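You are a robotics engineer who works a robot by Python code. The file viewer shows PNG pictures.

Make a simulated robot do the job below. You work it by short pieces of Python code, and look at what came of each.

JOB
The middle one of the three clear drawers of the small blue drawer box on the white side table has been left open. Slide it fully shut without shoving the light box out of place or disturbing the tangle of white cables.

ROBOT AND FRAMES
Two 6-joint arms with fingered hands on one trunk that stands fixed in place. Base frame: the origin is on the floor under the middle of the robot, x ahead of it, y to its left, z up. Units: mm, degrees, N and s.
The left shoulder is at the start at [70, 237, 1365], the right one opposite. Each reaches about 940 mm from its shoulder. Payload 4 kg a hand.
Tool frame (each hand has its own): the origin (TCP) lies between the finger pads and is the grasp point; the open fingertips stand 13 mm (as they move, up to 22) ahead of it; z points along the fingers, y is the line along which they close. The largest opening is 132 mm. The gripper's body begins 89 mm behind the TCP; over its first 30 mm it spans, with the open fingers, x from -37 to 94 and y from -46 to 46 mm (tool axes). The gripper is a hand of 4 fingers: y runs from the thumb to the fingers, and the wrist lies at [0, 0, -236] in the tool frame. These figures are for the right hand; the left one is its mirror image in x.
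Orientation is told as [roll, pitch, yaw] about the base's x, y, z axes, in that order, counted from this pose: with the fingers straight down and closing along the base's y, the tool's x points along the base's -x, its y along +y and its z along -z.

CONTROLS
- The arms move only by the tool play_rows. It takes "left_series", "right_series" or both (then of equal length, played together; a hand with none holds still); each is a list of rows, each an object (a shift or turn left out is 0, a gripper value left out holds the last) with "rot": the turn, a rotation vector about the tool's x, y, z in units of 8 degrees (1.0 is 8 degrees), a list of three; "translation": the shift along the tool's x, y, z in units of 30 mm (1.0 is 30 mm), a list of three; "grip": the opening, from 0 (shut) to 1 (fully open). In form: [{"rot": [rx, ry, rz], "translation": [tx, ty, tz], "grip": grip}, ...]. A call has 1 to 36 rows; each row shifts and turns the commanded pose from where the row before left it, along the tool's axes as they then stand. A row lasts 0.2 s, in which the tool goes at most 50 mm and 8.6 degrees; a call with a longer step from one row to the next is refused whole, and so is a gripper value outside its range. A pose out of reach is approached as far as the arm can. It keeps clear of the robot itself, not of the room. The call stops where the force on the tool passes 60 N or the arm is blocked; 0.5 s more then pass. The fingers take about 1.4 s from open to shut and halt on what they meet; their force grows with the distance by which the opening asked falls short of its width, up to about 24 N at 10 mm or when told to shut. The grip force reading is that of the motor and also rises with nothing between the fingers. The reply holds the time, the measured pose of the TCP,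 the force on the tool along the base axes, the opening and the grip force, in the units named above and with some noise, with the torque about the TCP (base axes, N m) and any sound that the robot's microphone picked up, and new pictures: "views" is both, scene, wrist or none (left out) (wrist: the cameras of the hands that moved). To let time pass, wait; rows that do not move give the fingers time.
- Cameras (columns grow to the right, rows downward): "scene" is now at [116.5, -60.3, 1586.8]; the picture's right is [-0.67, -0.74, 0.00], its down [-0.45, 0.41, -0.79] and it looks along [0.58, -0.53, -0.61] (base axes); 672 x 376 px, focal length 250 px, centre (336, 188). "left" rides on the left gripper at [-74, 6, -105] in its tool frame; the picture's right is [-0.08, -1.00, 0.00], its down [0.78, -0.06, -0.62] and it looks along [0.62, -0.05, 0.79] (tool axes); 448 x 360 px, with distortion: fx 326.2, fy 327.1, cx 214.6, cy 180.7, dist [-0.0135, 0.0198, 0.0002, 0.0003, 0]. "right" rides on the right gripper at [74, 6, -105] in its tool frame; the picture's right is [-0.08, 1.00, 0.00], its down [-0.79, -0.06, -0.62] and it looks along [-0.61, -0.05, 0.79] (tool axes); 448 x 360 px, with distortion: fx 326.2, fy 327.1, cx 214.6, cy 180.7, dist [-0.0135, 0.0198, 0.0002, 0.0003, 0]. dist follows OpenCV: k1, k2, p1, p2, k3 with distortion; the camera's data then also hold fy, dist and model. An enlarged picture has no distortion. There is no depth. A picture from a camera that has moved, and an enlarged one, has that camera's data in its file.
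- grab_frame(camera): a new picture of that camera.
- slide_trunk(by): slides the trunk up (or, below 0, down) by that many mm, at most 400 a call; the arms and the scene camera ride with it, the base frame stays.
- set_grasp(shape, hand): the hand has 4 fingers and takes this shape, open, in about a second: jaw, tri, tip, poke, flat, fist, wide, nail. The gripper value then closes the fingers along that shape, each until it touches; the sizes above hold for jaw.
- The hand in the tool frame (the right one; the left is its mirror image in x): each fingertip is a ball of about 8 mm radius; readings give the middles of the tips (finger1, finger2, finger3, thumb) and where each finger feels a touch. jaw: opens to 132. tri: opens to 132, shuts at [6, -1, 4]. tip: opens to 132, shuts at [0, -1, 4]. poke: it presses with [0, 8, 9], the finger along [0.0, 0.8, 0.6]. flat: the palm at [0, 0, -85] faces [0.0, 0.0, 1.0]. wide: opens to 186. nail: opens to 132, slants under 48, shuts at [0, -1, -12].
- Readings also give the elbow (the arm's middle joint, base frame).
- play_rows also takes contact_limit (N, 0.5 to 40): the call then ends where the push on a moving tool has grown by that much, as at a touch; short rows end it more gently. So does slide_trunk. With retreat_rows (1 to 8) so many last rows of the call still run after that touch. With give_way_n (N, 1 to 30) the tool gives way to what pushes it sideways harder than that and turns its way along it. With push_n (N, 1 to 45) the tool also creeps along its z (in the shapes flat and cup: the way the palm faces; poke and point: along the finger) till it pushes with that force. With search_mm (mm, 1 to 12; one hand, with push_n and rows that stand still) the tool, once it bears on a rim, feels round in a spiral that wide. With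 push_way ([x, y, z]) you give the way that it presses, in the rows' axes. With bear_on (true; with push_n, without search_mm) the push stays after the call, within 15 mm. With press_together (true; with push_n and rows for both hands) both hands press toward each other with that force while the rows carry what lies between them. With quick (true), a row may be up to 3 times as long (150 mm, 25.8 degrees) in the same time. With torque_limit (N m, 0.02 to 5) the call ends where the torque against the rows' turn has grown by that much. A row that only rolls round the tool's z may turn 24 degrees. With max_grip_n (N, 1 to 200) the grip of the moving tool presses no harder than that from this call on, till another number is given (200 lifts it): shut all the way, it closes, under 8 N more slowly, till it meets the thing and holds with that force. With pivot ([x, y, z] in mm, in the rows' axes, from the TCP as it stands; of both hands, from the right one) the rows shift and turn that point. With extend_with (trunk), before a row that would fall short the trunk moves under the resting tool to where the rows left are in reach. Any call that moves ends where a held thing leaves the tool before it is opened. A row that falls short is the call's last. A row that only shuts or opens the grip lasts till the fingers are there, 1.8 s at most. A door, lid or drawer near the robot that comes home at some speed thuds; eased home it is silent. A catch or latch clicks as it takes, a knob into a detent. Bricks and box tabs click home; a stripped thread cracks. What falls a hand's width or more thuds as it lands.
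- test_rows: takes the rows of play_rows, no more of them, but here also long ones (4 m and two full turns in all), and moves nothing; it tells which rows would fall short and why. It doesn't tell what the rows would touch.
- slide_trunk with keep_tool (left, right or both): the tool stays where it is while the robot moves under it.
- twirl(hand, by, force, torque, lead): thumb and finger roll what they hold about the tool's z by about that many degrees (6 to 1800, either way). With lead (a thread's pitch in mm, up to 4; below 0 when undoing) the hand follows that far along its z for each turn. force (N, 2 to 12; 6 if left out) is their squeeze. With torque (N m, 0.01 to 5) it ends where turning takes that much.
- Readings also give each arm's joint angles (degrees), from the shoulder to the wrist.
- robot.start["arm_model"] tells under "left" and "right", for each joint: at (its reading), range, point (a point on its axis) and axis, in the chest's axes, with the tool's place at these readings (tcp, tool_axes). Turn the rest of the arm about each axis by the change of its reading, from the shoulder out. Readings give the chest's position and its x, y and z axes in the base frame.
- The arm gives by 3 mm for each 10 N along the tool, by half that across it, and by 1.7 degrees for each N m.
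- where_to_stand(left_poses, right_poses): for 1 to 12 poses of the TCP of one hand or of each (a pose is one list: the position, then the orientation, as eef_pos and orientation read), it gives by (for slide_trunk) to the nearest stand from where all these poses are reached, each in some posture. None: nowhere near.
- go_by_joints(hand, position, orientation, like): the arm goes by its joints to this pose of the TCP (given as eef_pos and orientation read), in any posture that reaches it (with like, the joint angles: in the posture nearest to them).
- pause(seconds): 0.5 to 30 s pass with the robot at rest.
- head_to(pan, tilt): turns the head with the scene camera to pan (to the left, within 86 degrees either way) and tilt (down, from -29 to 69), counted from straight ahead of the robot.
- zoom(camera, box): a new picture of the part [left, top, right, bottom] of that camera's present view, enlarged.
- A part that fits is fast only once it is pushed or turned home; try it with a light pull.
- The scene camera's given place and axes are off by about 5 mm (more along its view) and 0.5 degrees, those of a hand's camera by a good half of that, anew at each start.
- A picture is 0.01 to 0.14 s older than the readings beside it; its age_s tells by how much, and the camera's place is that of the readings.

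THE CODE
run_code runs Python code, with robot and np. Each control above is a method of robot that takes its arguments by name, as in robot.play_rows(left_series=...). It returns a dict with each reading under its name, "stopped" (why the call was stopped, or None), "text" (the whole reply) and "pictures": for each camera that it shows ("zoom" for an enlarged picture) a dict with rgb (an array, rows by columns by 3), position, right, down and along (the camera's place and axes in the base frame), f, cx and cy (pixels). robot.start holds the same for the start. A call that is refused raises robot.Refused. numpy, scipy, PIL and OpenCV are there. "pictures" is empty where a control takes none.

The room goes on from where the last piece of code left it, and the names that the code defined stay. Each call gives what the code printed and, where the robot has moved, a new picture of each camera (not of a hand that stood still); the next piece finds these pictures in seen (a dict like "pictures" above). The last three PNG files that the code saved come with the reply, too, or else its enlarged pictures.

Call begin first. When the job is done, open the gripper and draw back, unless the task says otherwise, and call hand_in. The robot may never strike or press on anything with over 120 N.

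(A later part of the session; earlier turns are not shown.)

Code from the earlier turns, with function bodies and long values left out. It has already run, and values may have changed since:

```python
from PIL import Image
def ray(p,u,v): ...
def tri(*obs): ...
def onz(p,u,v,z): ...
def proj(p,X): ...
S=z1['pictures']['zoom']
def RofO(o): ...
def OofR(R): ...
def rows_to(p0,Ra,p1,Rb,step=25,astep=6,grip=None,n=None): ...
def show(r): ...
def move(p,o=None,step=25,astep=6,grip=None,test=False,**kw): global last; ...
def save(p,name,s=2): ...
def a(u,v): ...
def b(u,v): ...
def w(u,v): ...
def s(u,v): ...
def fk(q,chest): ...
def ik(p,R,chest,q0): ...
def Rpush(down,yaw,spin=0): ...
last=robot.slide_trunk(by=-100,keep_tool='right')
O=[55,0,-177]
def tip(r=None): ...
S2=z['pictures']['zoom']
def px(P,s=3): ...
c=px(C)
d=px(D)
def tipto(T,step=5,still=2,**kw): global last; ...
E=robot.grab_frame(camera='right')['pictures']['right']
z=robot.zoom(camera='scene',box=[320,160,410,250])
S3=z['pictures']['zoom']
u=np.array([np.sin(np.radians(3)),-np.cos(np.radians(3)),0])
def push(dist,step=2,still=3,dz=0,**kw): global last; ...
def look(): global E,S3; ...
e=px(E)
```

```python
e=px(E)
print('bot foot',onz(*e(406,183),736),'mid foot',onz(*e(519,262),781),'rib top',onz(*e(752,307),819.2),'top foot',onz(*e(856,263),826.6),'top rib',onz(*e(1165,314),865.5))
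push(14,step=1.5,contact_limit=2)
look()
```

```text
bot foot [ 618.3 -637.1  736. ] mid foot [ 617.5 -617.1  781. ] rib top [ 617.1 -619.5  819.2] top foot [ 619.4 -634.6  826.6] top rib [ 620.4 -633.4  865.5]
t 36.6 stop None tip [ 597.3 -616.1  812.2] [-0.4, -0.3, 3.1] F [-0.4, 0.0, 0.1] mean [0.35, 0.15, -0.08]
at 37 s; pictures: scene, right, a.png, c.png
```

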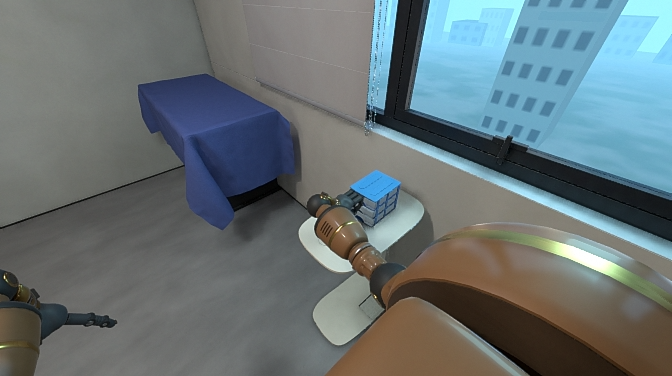

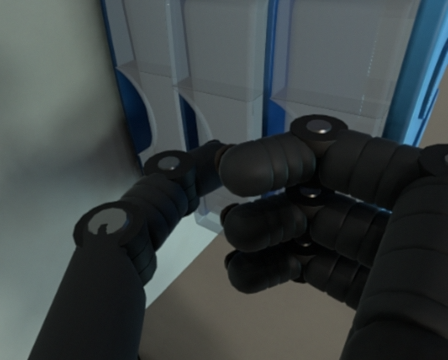

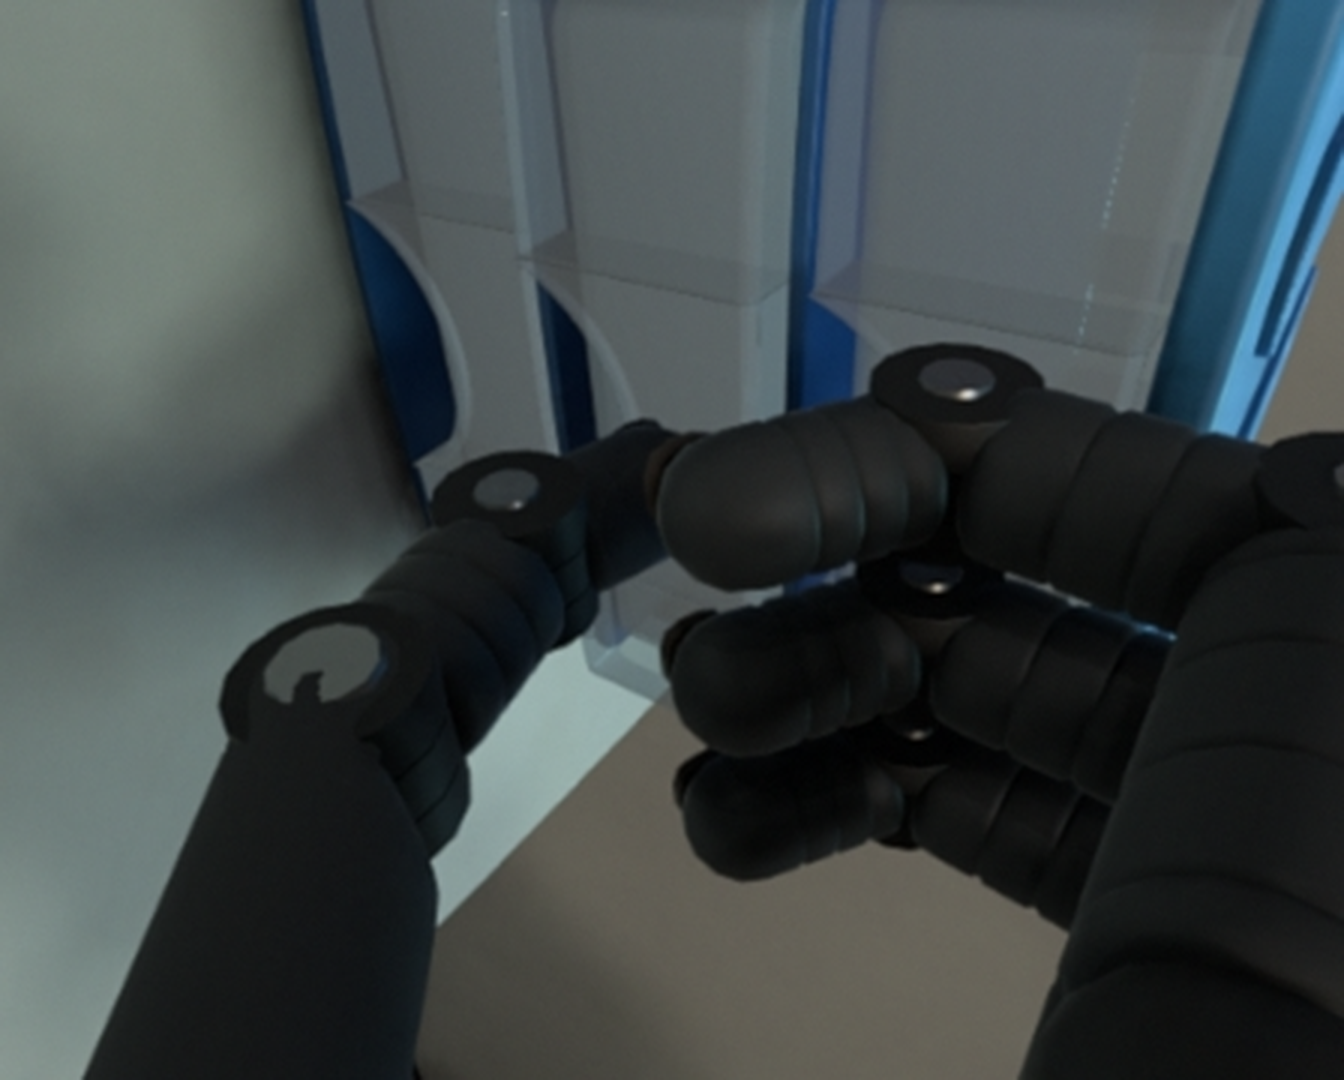

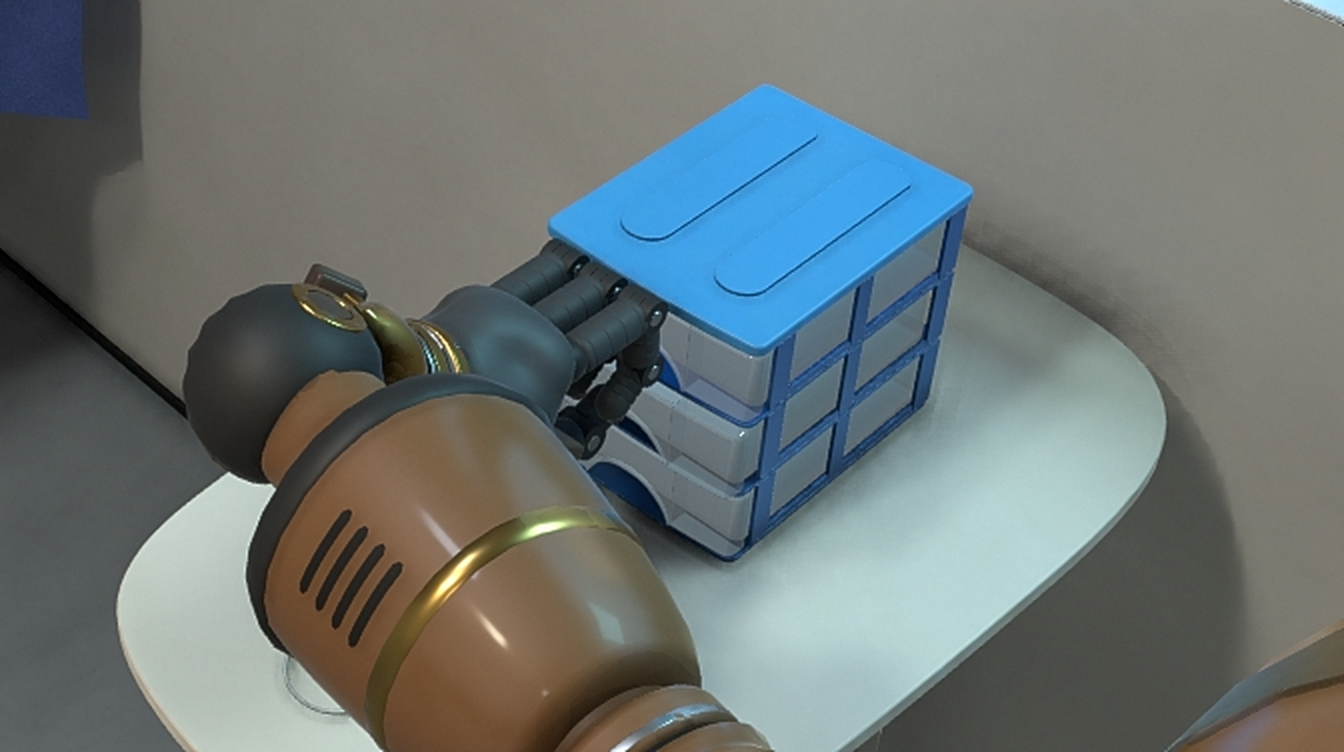

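```python
def gap(bf,mf,tf):
    e=px(E);Pb=onz(*e(*bf),736);Pm=onz(*e(*mf),781.3);Pt=onz(*e(*tf),826.6);print(Pb,Pm,Pt,'out by',(Pm-(Pb+Pt)/2).round(1))
    # from collinearity
    ob,db=ray(*e(*bf));ot,dt=ray(*e(*tf));om,dm=ray(*e(*mf))
    n=np.cross(db,dt);n/=np.linalg.norm(n);print('by line',round(float(-((Pm-om)@n)/(u@n)),1))
gap((347,203),(519,259),(810,295))
push(4,step=1,still=4,contact_limit=2)
look()
```

```text
[ 617.5 -635.5  736. ] [ 617.2 -629.   781.3] [ 618.8 -633.   826.6] out by [-0.9  5.2  0. ]
by line 6.6
t 38.4 stop None tip [ 598.3 -619.4  812.1] [-0.4, -0.3, 3.1] F [-0.5, 0.5, 0.8] mean [-0.24, 0.24, 0.38]
at 38 s; pictures: scene, right, a.png, c.png
```

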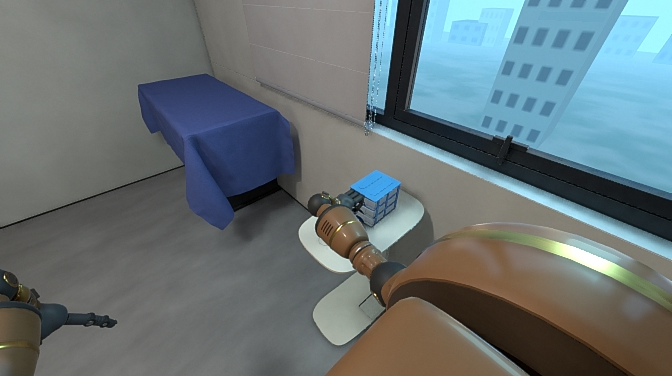

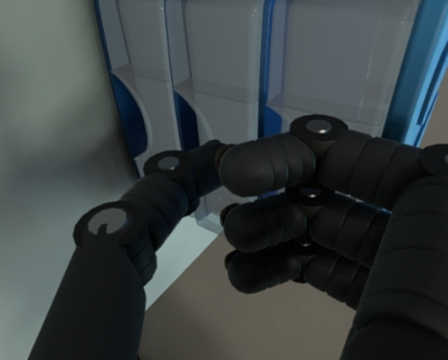

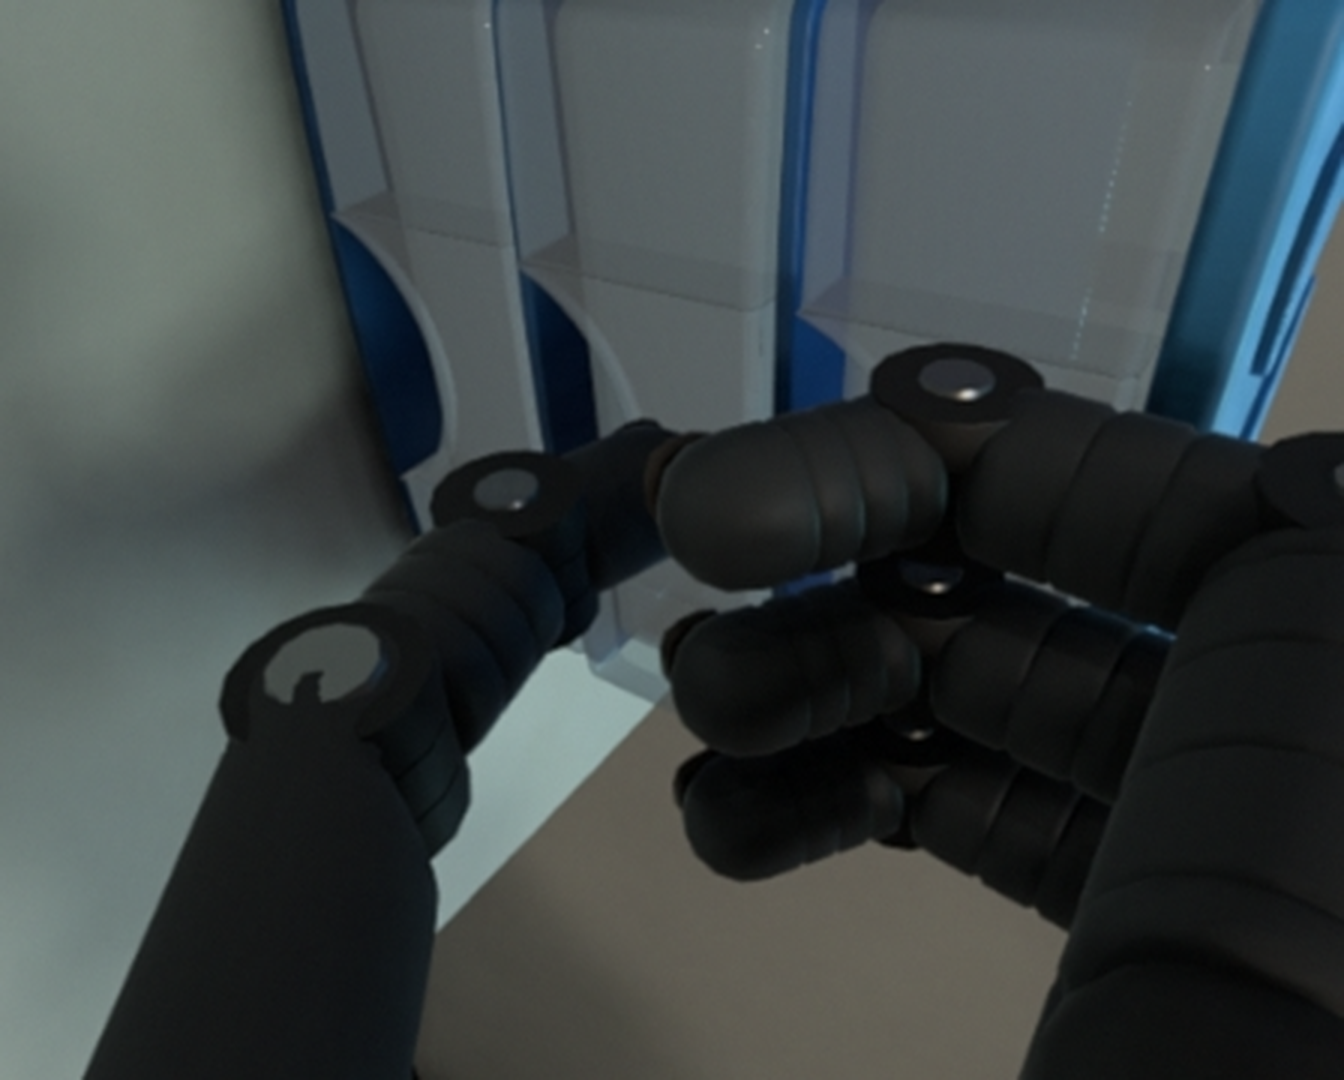

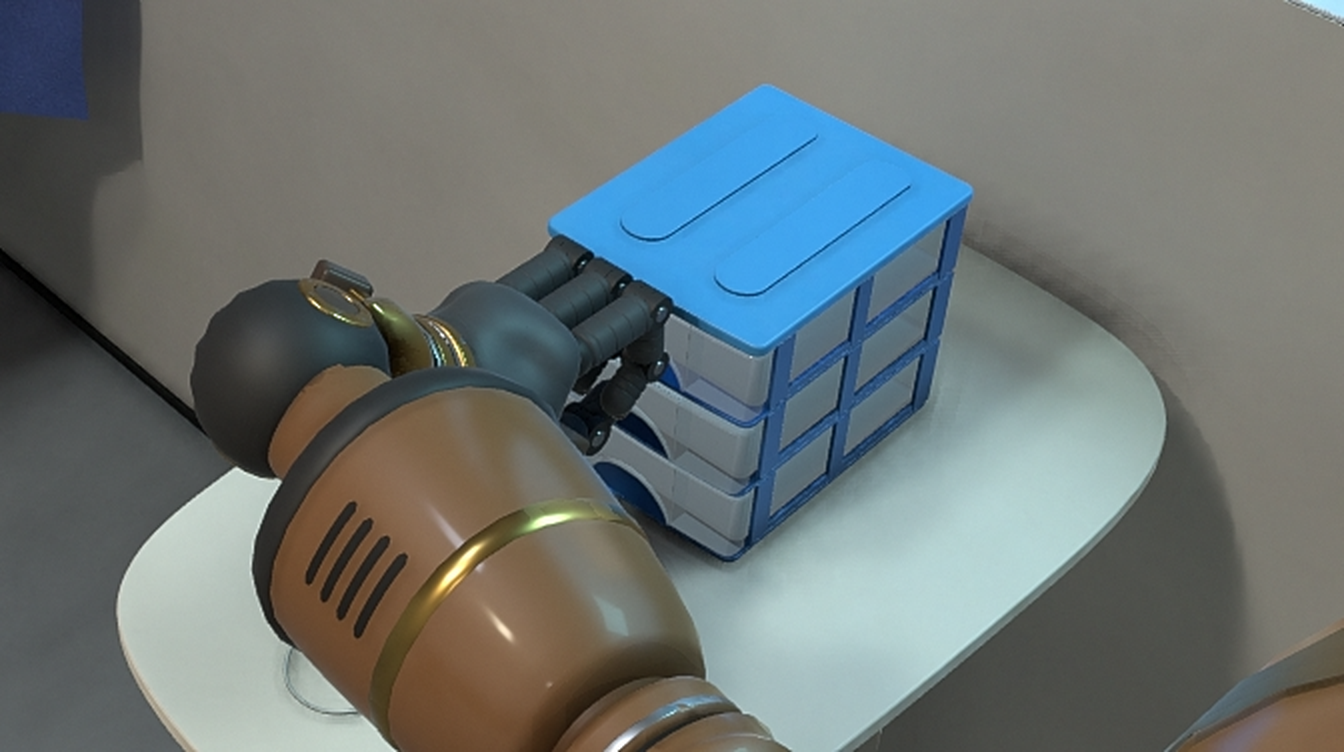

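```python
gap((331,215),(521,266),(796,313))
def lid(P):
    im=P['rgb'].astype(float);m=((im[...,2]-im[...,0])>110)&(im[...,2]>190)&(im[...,1]>130)
    m[:30]=0;m[:,:340]=0;m[130:]=0;m[:,560:]=0
    ys,xs=np.nonzero(m);return round(xs.mean(),2),round(ys.mean(),2),len(xs)
print(lid(S2),lid(S3))
push(2.5,step=.7,still=6,contact_limit=2)
look();print(lid(S3))
```

```text
[ 618.1 -634.8  736. ] [ 617.9 -631.8  781.3] [ 620.4 -630.5  826.6] out by [-1.4  0.9  0. ]
by line 3.3
(np.float64(399.95), np.float64(92.9), 8712) (np.float64(399.98), np.float64(92.9), 8718)
t 40.6 stop None tip [ 596.7 -623.2  813.4] [-0.4, -0.3, 3.1] F [-0.2, -0.3, 0.1] mean [-0.25, 0.37, 0.09]
(np.float64(399.98), np.float64(92.89), 8713)
at 41 s; pictures: scene, a.png, c.png
```

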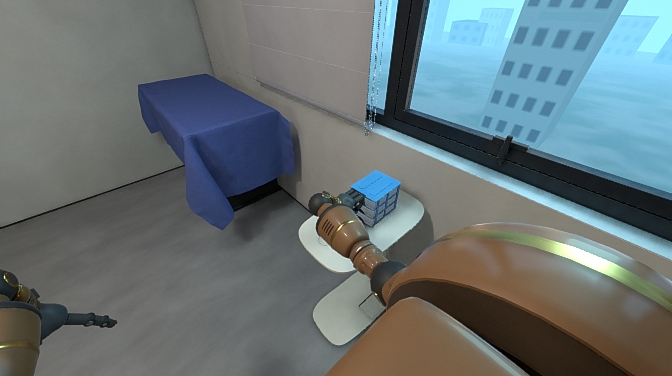

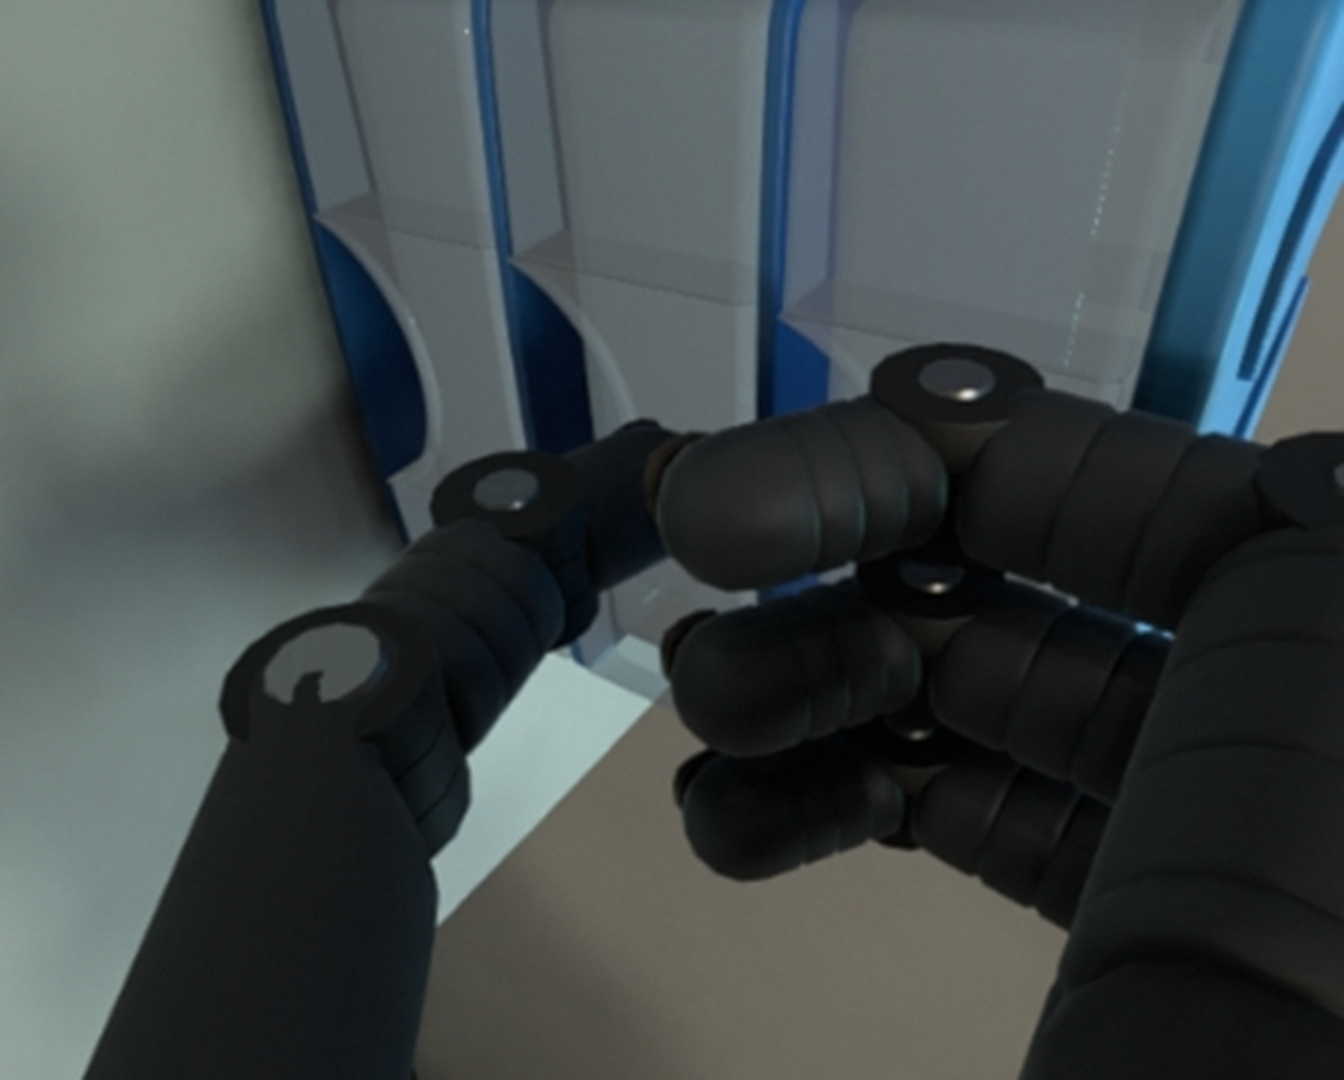

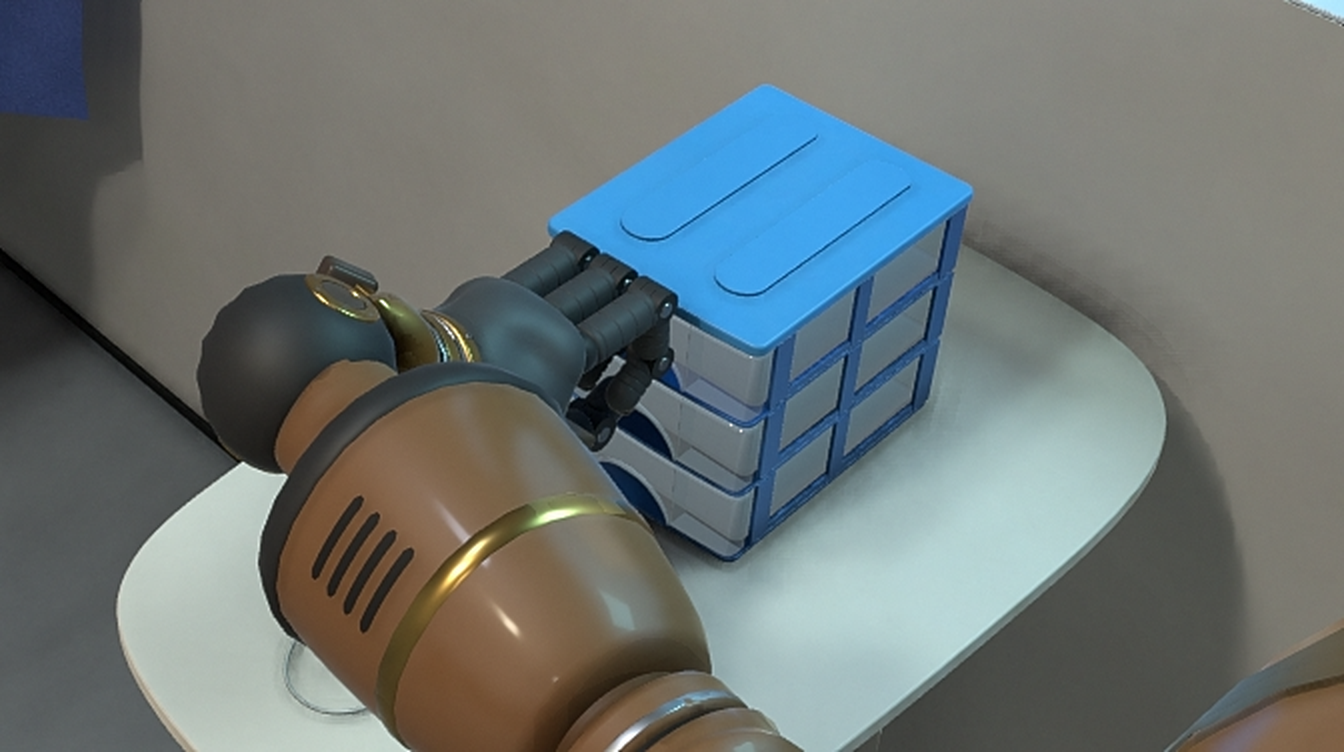

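```python
gap((313,217),(510,260),(779,317))
L0=np.array(lid(S2)[:2])
for i in range(2):
    push(1.0,step=.5,still=6,contact_limit=1.5)
    look();L=np.array(lid(S3)[:2]);print('lid shift px',(L-L0).round(2))
    if np.linalg.norm(L-L0)>.15 or last['stopped'] or last['right_mean force'][1]>0.8:break
```

```text
[ 617.9 -636.5  736. ] [ 618.1 -636.1  781.3] [ 618.7 -635.2  826.6] out by [-0.2 -0.2  0. ]
by line 0.2
t 42.4 stop None tip [ 599.2 -623.5  812.4] [-0.4, -0.3, 3.1] F [-0.6, 0.3, 0.1] mean [-0.14, 0.04, 0.27]
   right_touch: [-, -, -, [-4.8, 3.4, 15.0]]
lid shift px [ 0.02 -0.03]
t 44.2 stop None tip [ 598.7 -625.9  811.6] [-0.7, -1.1, 4.2] F [-0.1, 1.1, 1.0] mean [0.18, 1.01, 0.28]
   right_touch: [-, -, -, [-4.6, 2.2, 14.5]]
lid shift px [ 0.45 -0.31]
at 44 s; pictures: scene, a.png, c.png
```

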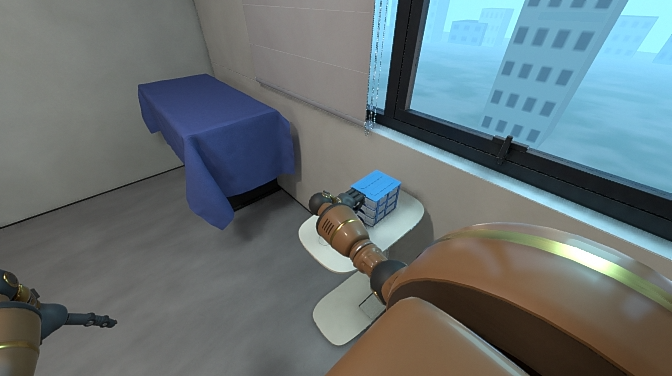

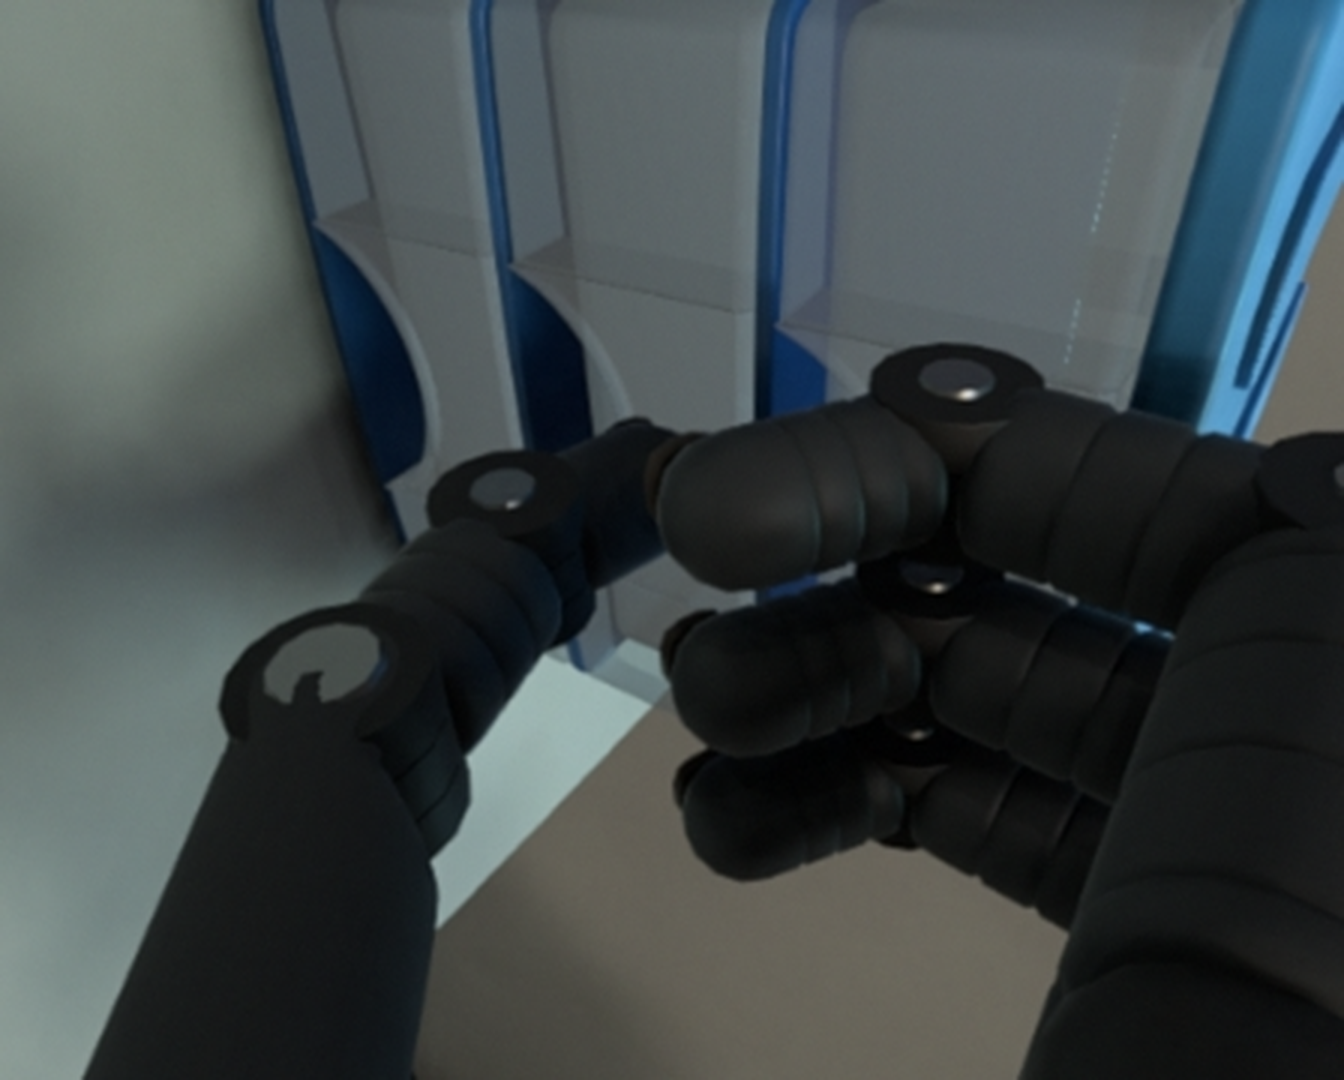

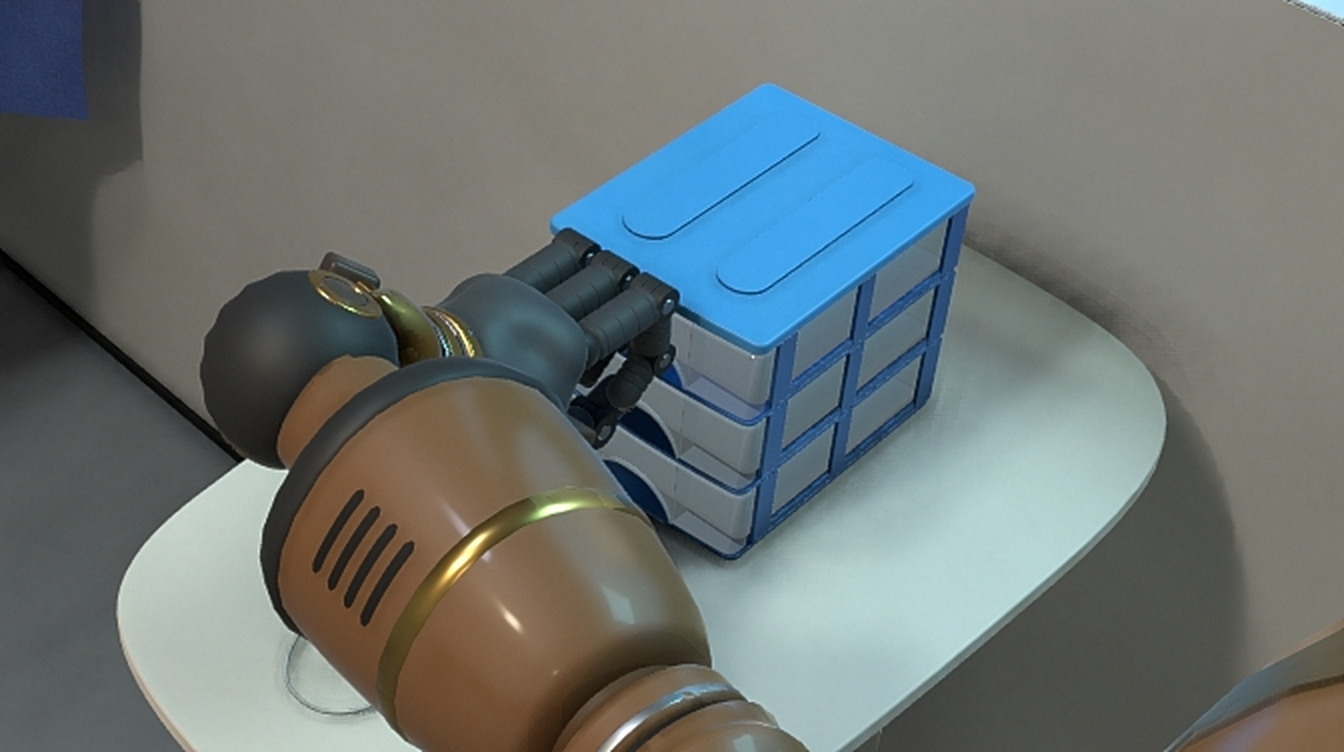

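```python
push(-10,step=2,still=0)
push(-35,step=6,dz=20,still=3)
E1=robot.grab_frame(camera='right')['pictures']['right'];save(E1,'a.png',3)
move([590,-530,980],O,step=15)
last=robot.set_grasp(shape='jaw',hand='right');show(last)
z=robot.zoom(camera='scene',box=[320,160,410,250]);S4=z['pictures']['zoom'];save(S4,'c.png',2)
```

```text
t 45.7 stop None tip [ 597.4 -615.2  812.3] [-0.4, -0.6, 2.8] F [-0.3, -0.5, 0.3] mean None
t 47.5 stop None tip [ 595.  -578.5  833.2] [-0.4, -0.6, 2.8] F [0.0, -0.9, -0.9] mean [0.18, -0.03, 0.65]
t 50.1 stop None pos [591.5, -533.2, 980.4] ori [55.0, 0.0, -177.0] F [1.0, 0.6, 0.7] T [-0.01, 0.0, -0.01] w 0.0 J [29.3, 15.2, 0.0, 89.3, -42.2, -103.6, 64.3] el [270.6, -330.1, 976.5]
t 51.0 stop None pos [591.4, -533.6, 979.9] ori [55.0, 0.0, -177.1] F [0.3, 0.6, -0.4] T [0.0, 0.0, -0.01] w 129.5 J [29.3, 15.1, 0.0, 89.2, -42.3, -103.6, 64.4] el [270.6, -330.1, 976.5]
at 51 s; pictures: scene, right, a.png, c.png
```

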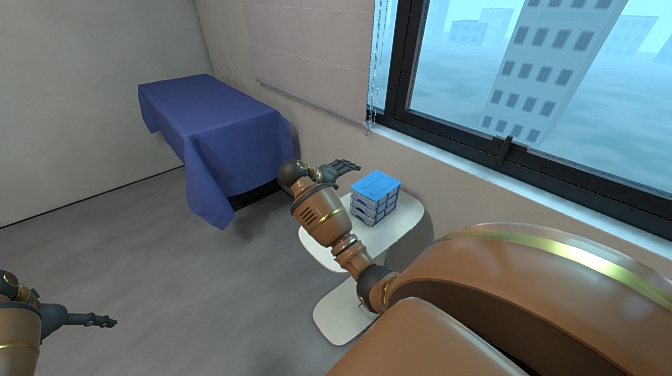

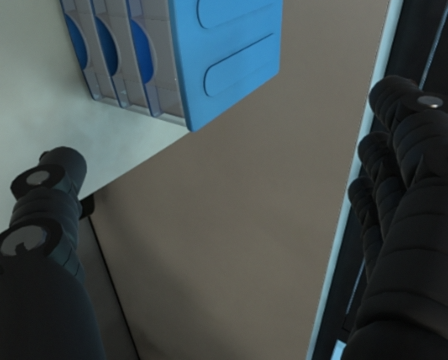

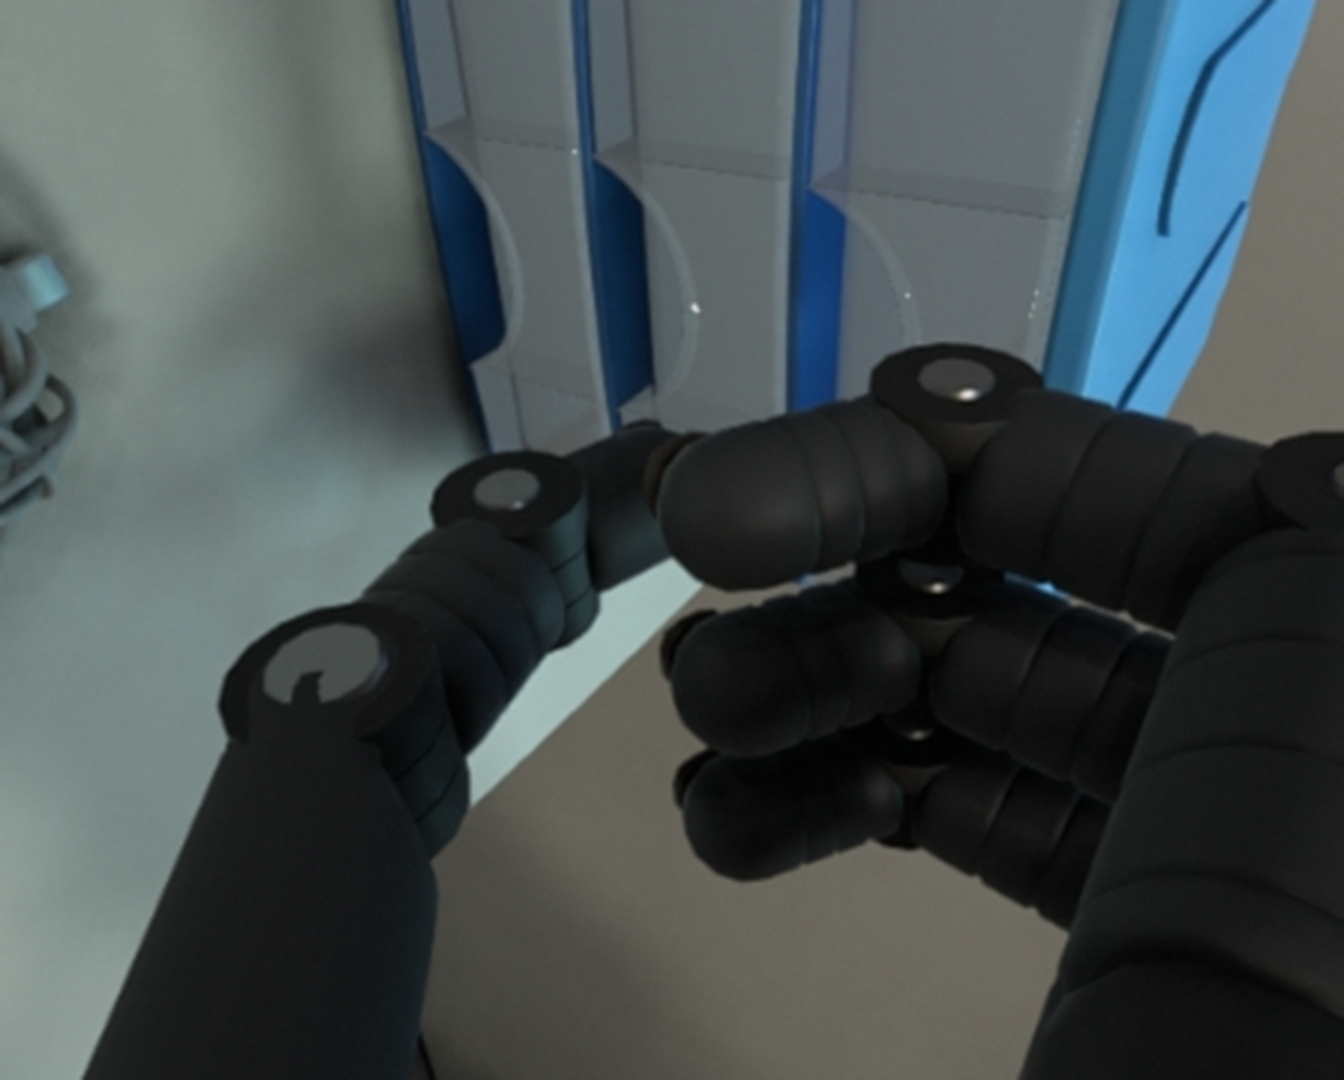

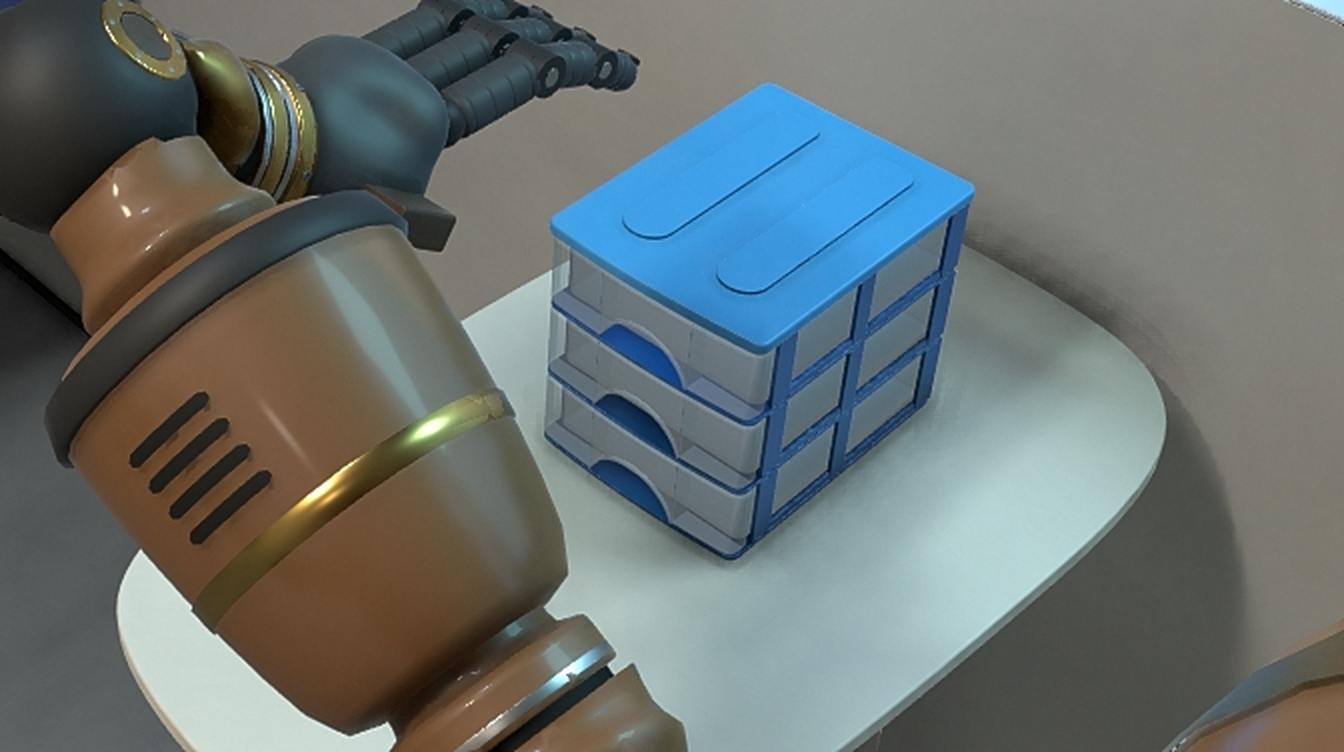

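```python
E=E1;gap((425,134),(594,157),(809,188))
last=robot.slide_trunk(by=100);show(last)
move([620,-450,1070],O,step=15)
last=robot.pause(seconds=2)
z=robot.zoom(camera='scene',box=[290,170,430,300]);S5=z['pictures']['zoom']
Image.fromarray(np.vstack([S['rgb'],S5['rgb']])).resize((1344,1504),Image.LANCZOS).save('c.png')
print(S['position'],S5['position'])
```

```text
[ 618.4 -640.1  736. ] [ 618.8 -639.3  781.3] [ 619.4 -637.5  826.6] out by [-0.1 -0.5  0. ]
by line -0.2
t 52.7 stop None pos [593.0, -531.4, 1079.8] ori [55.0, -0.1, -176.7] F [0.4, 0.9, 0.3] T [-0.01, -0.02, 0.02] w 131.6 J [29.2, 15.2, 0.0, 89.6, -42.1, -103.5, 63.9] el [265.2, -330.1, 1074.9]
t 54.5 stop None pos [618.4, -450.7, 1070.0] ori [55.0, -0.2, -177.1] F [-0.1, 0.3, -0.9] T [0.01, 0.0, -0.01] w 131.6 J [32.7, 2.8, 0.0, 84.2, -54.4, -102.7, 65.7] el [288.3, -252.9, 1080.1]
[ 116.5  -60.3 1586.8] [ 116.5  -60.1 1585.9]
at 56 s; pictures: scene, right, left, c.png
```

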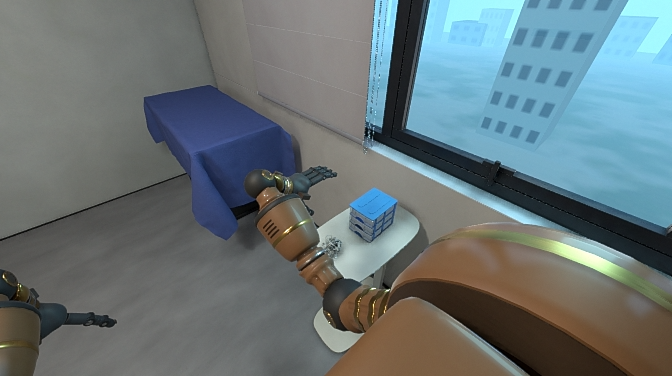

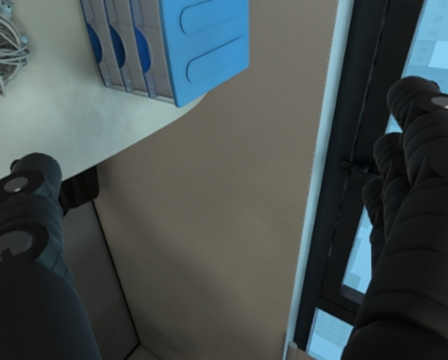

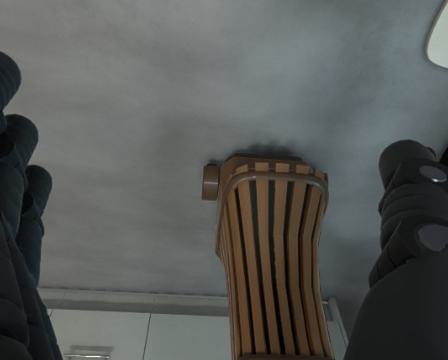

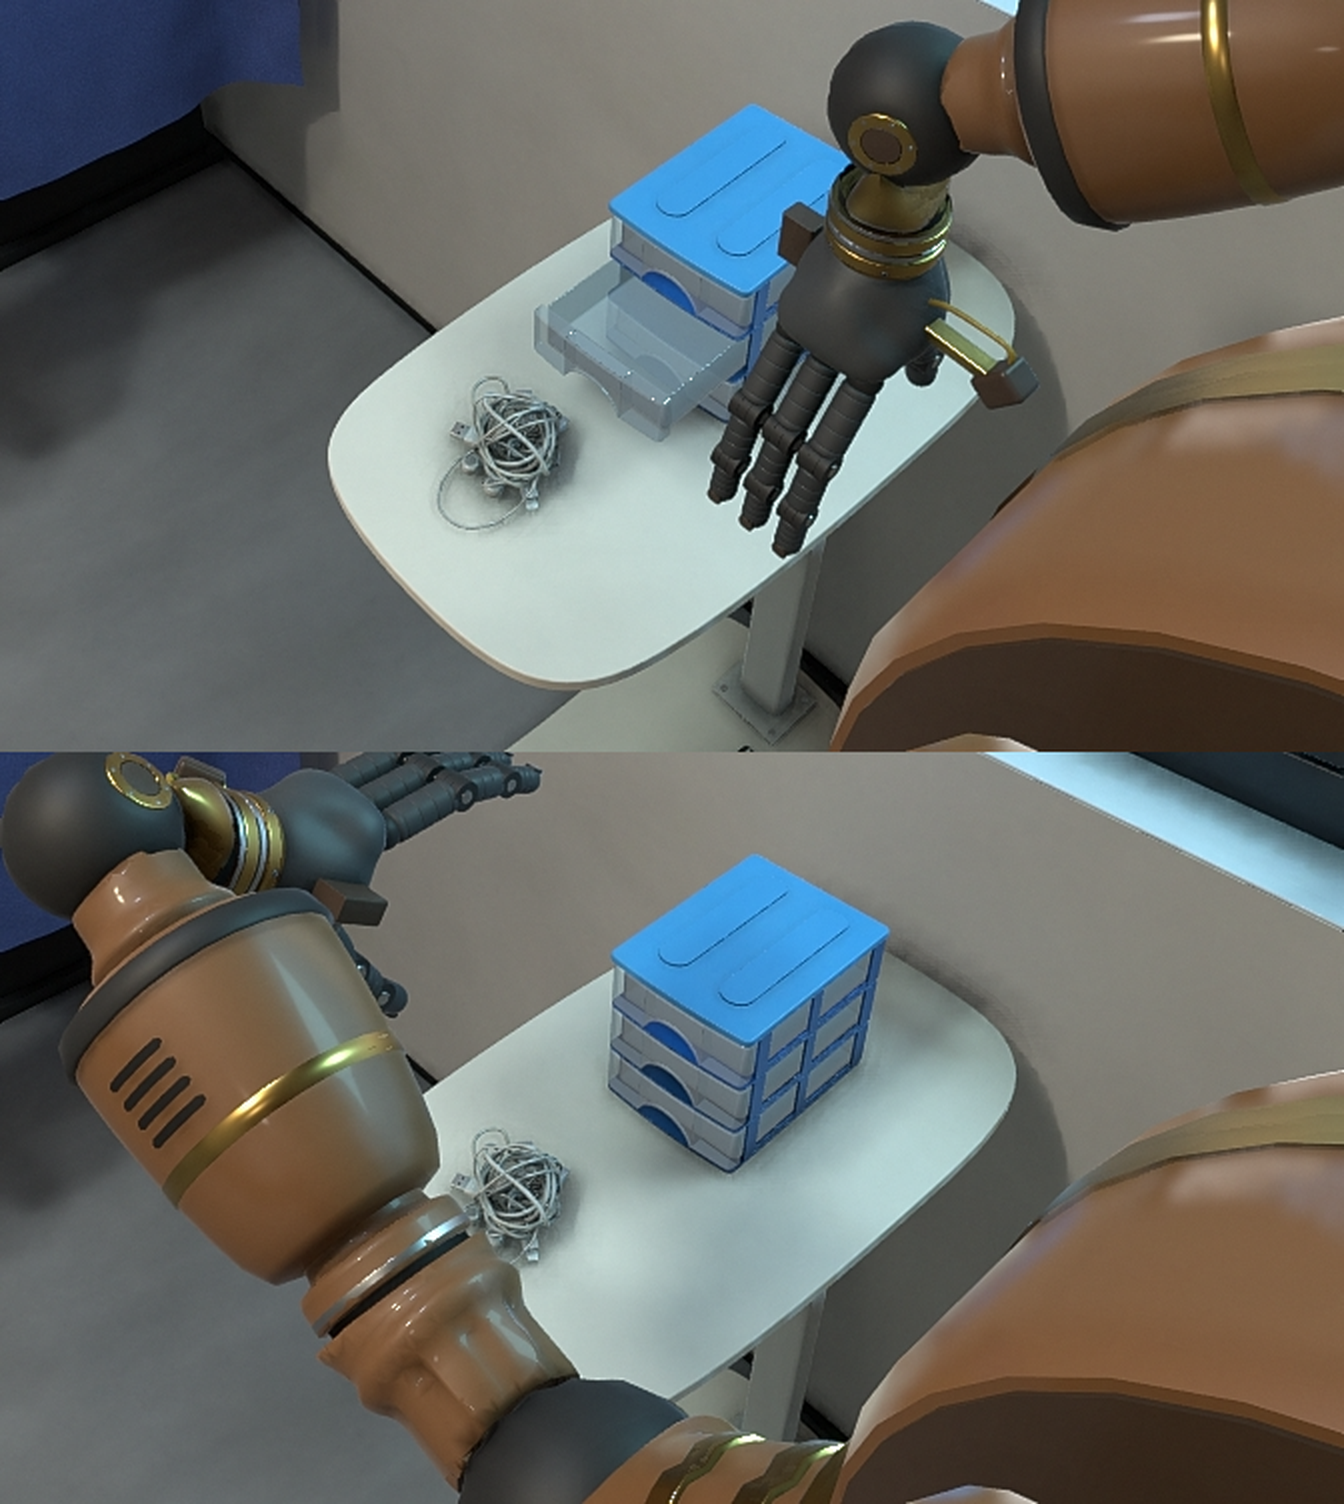

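Request:
hand_in()

```text
Handed in.
```

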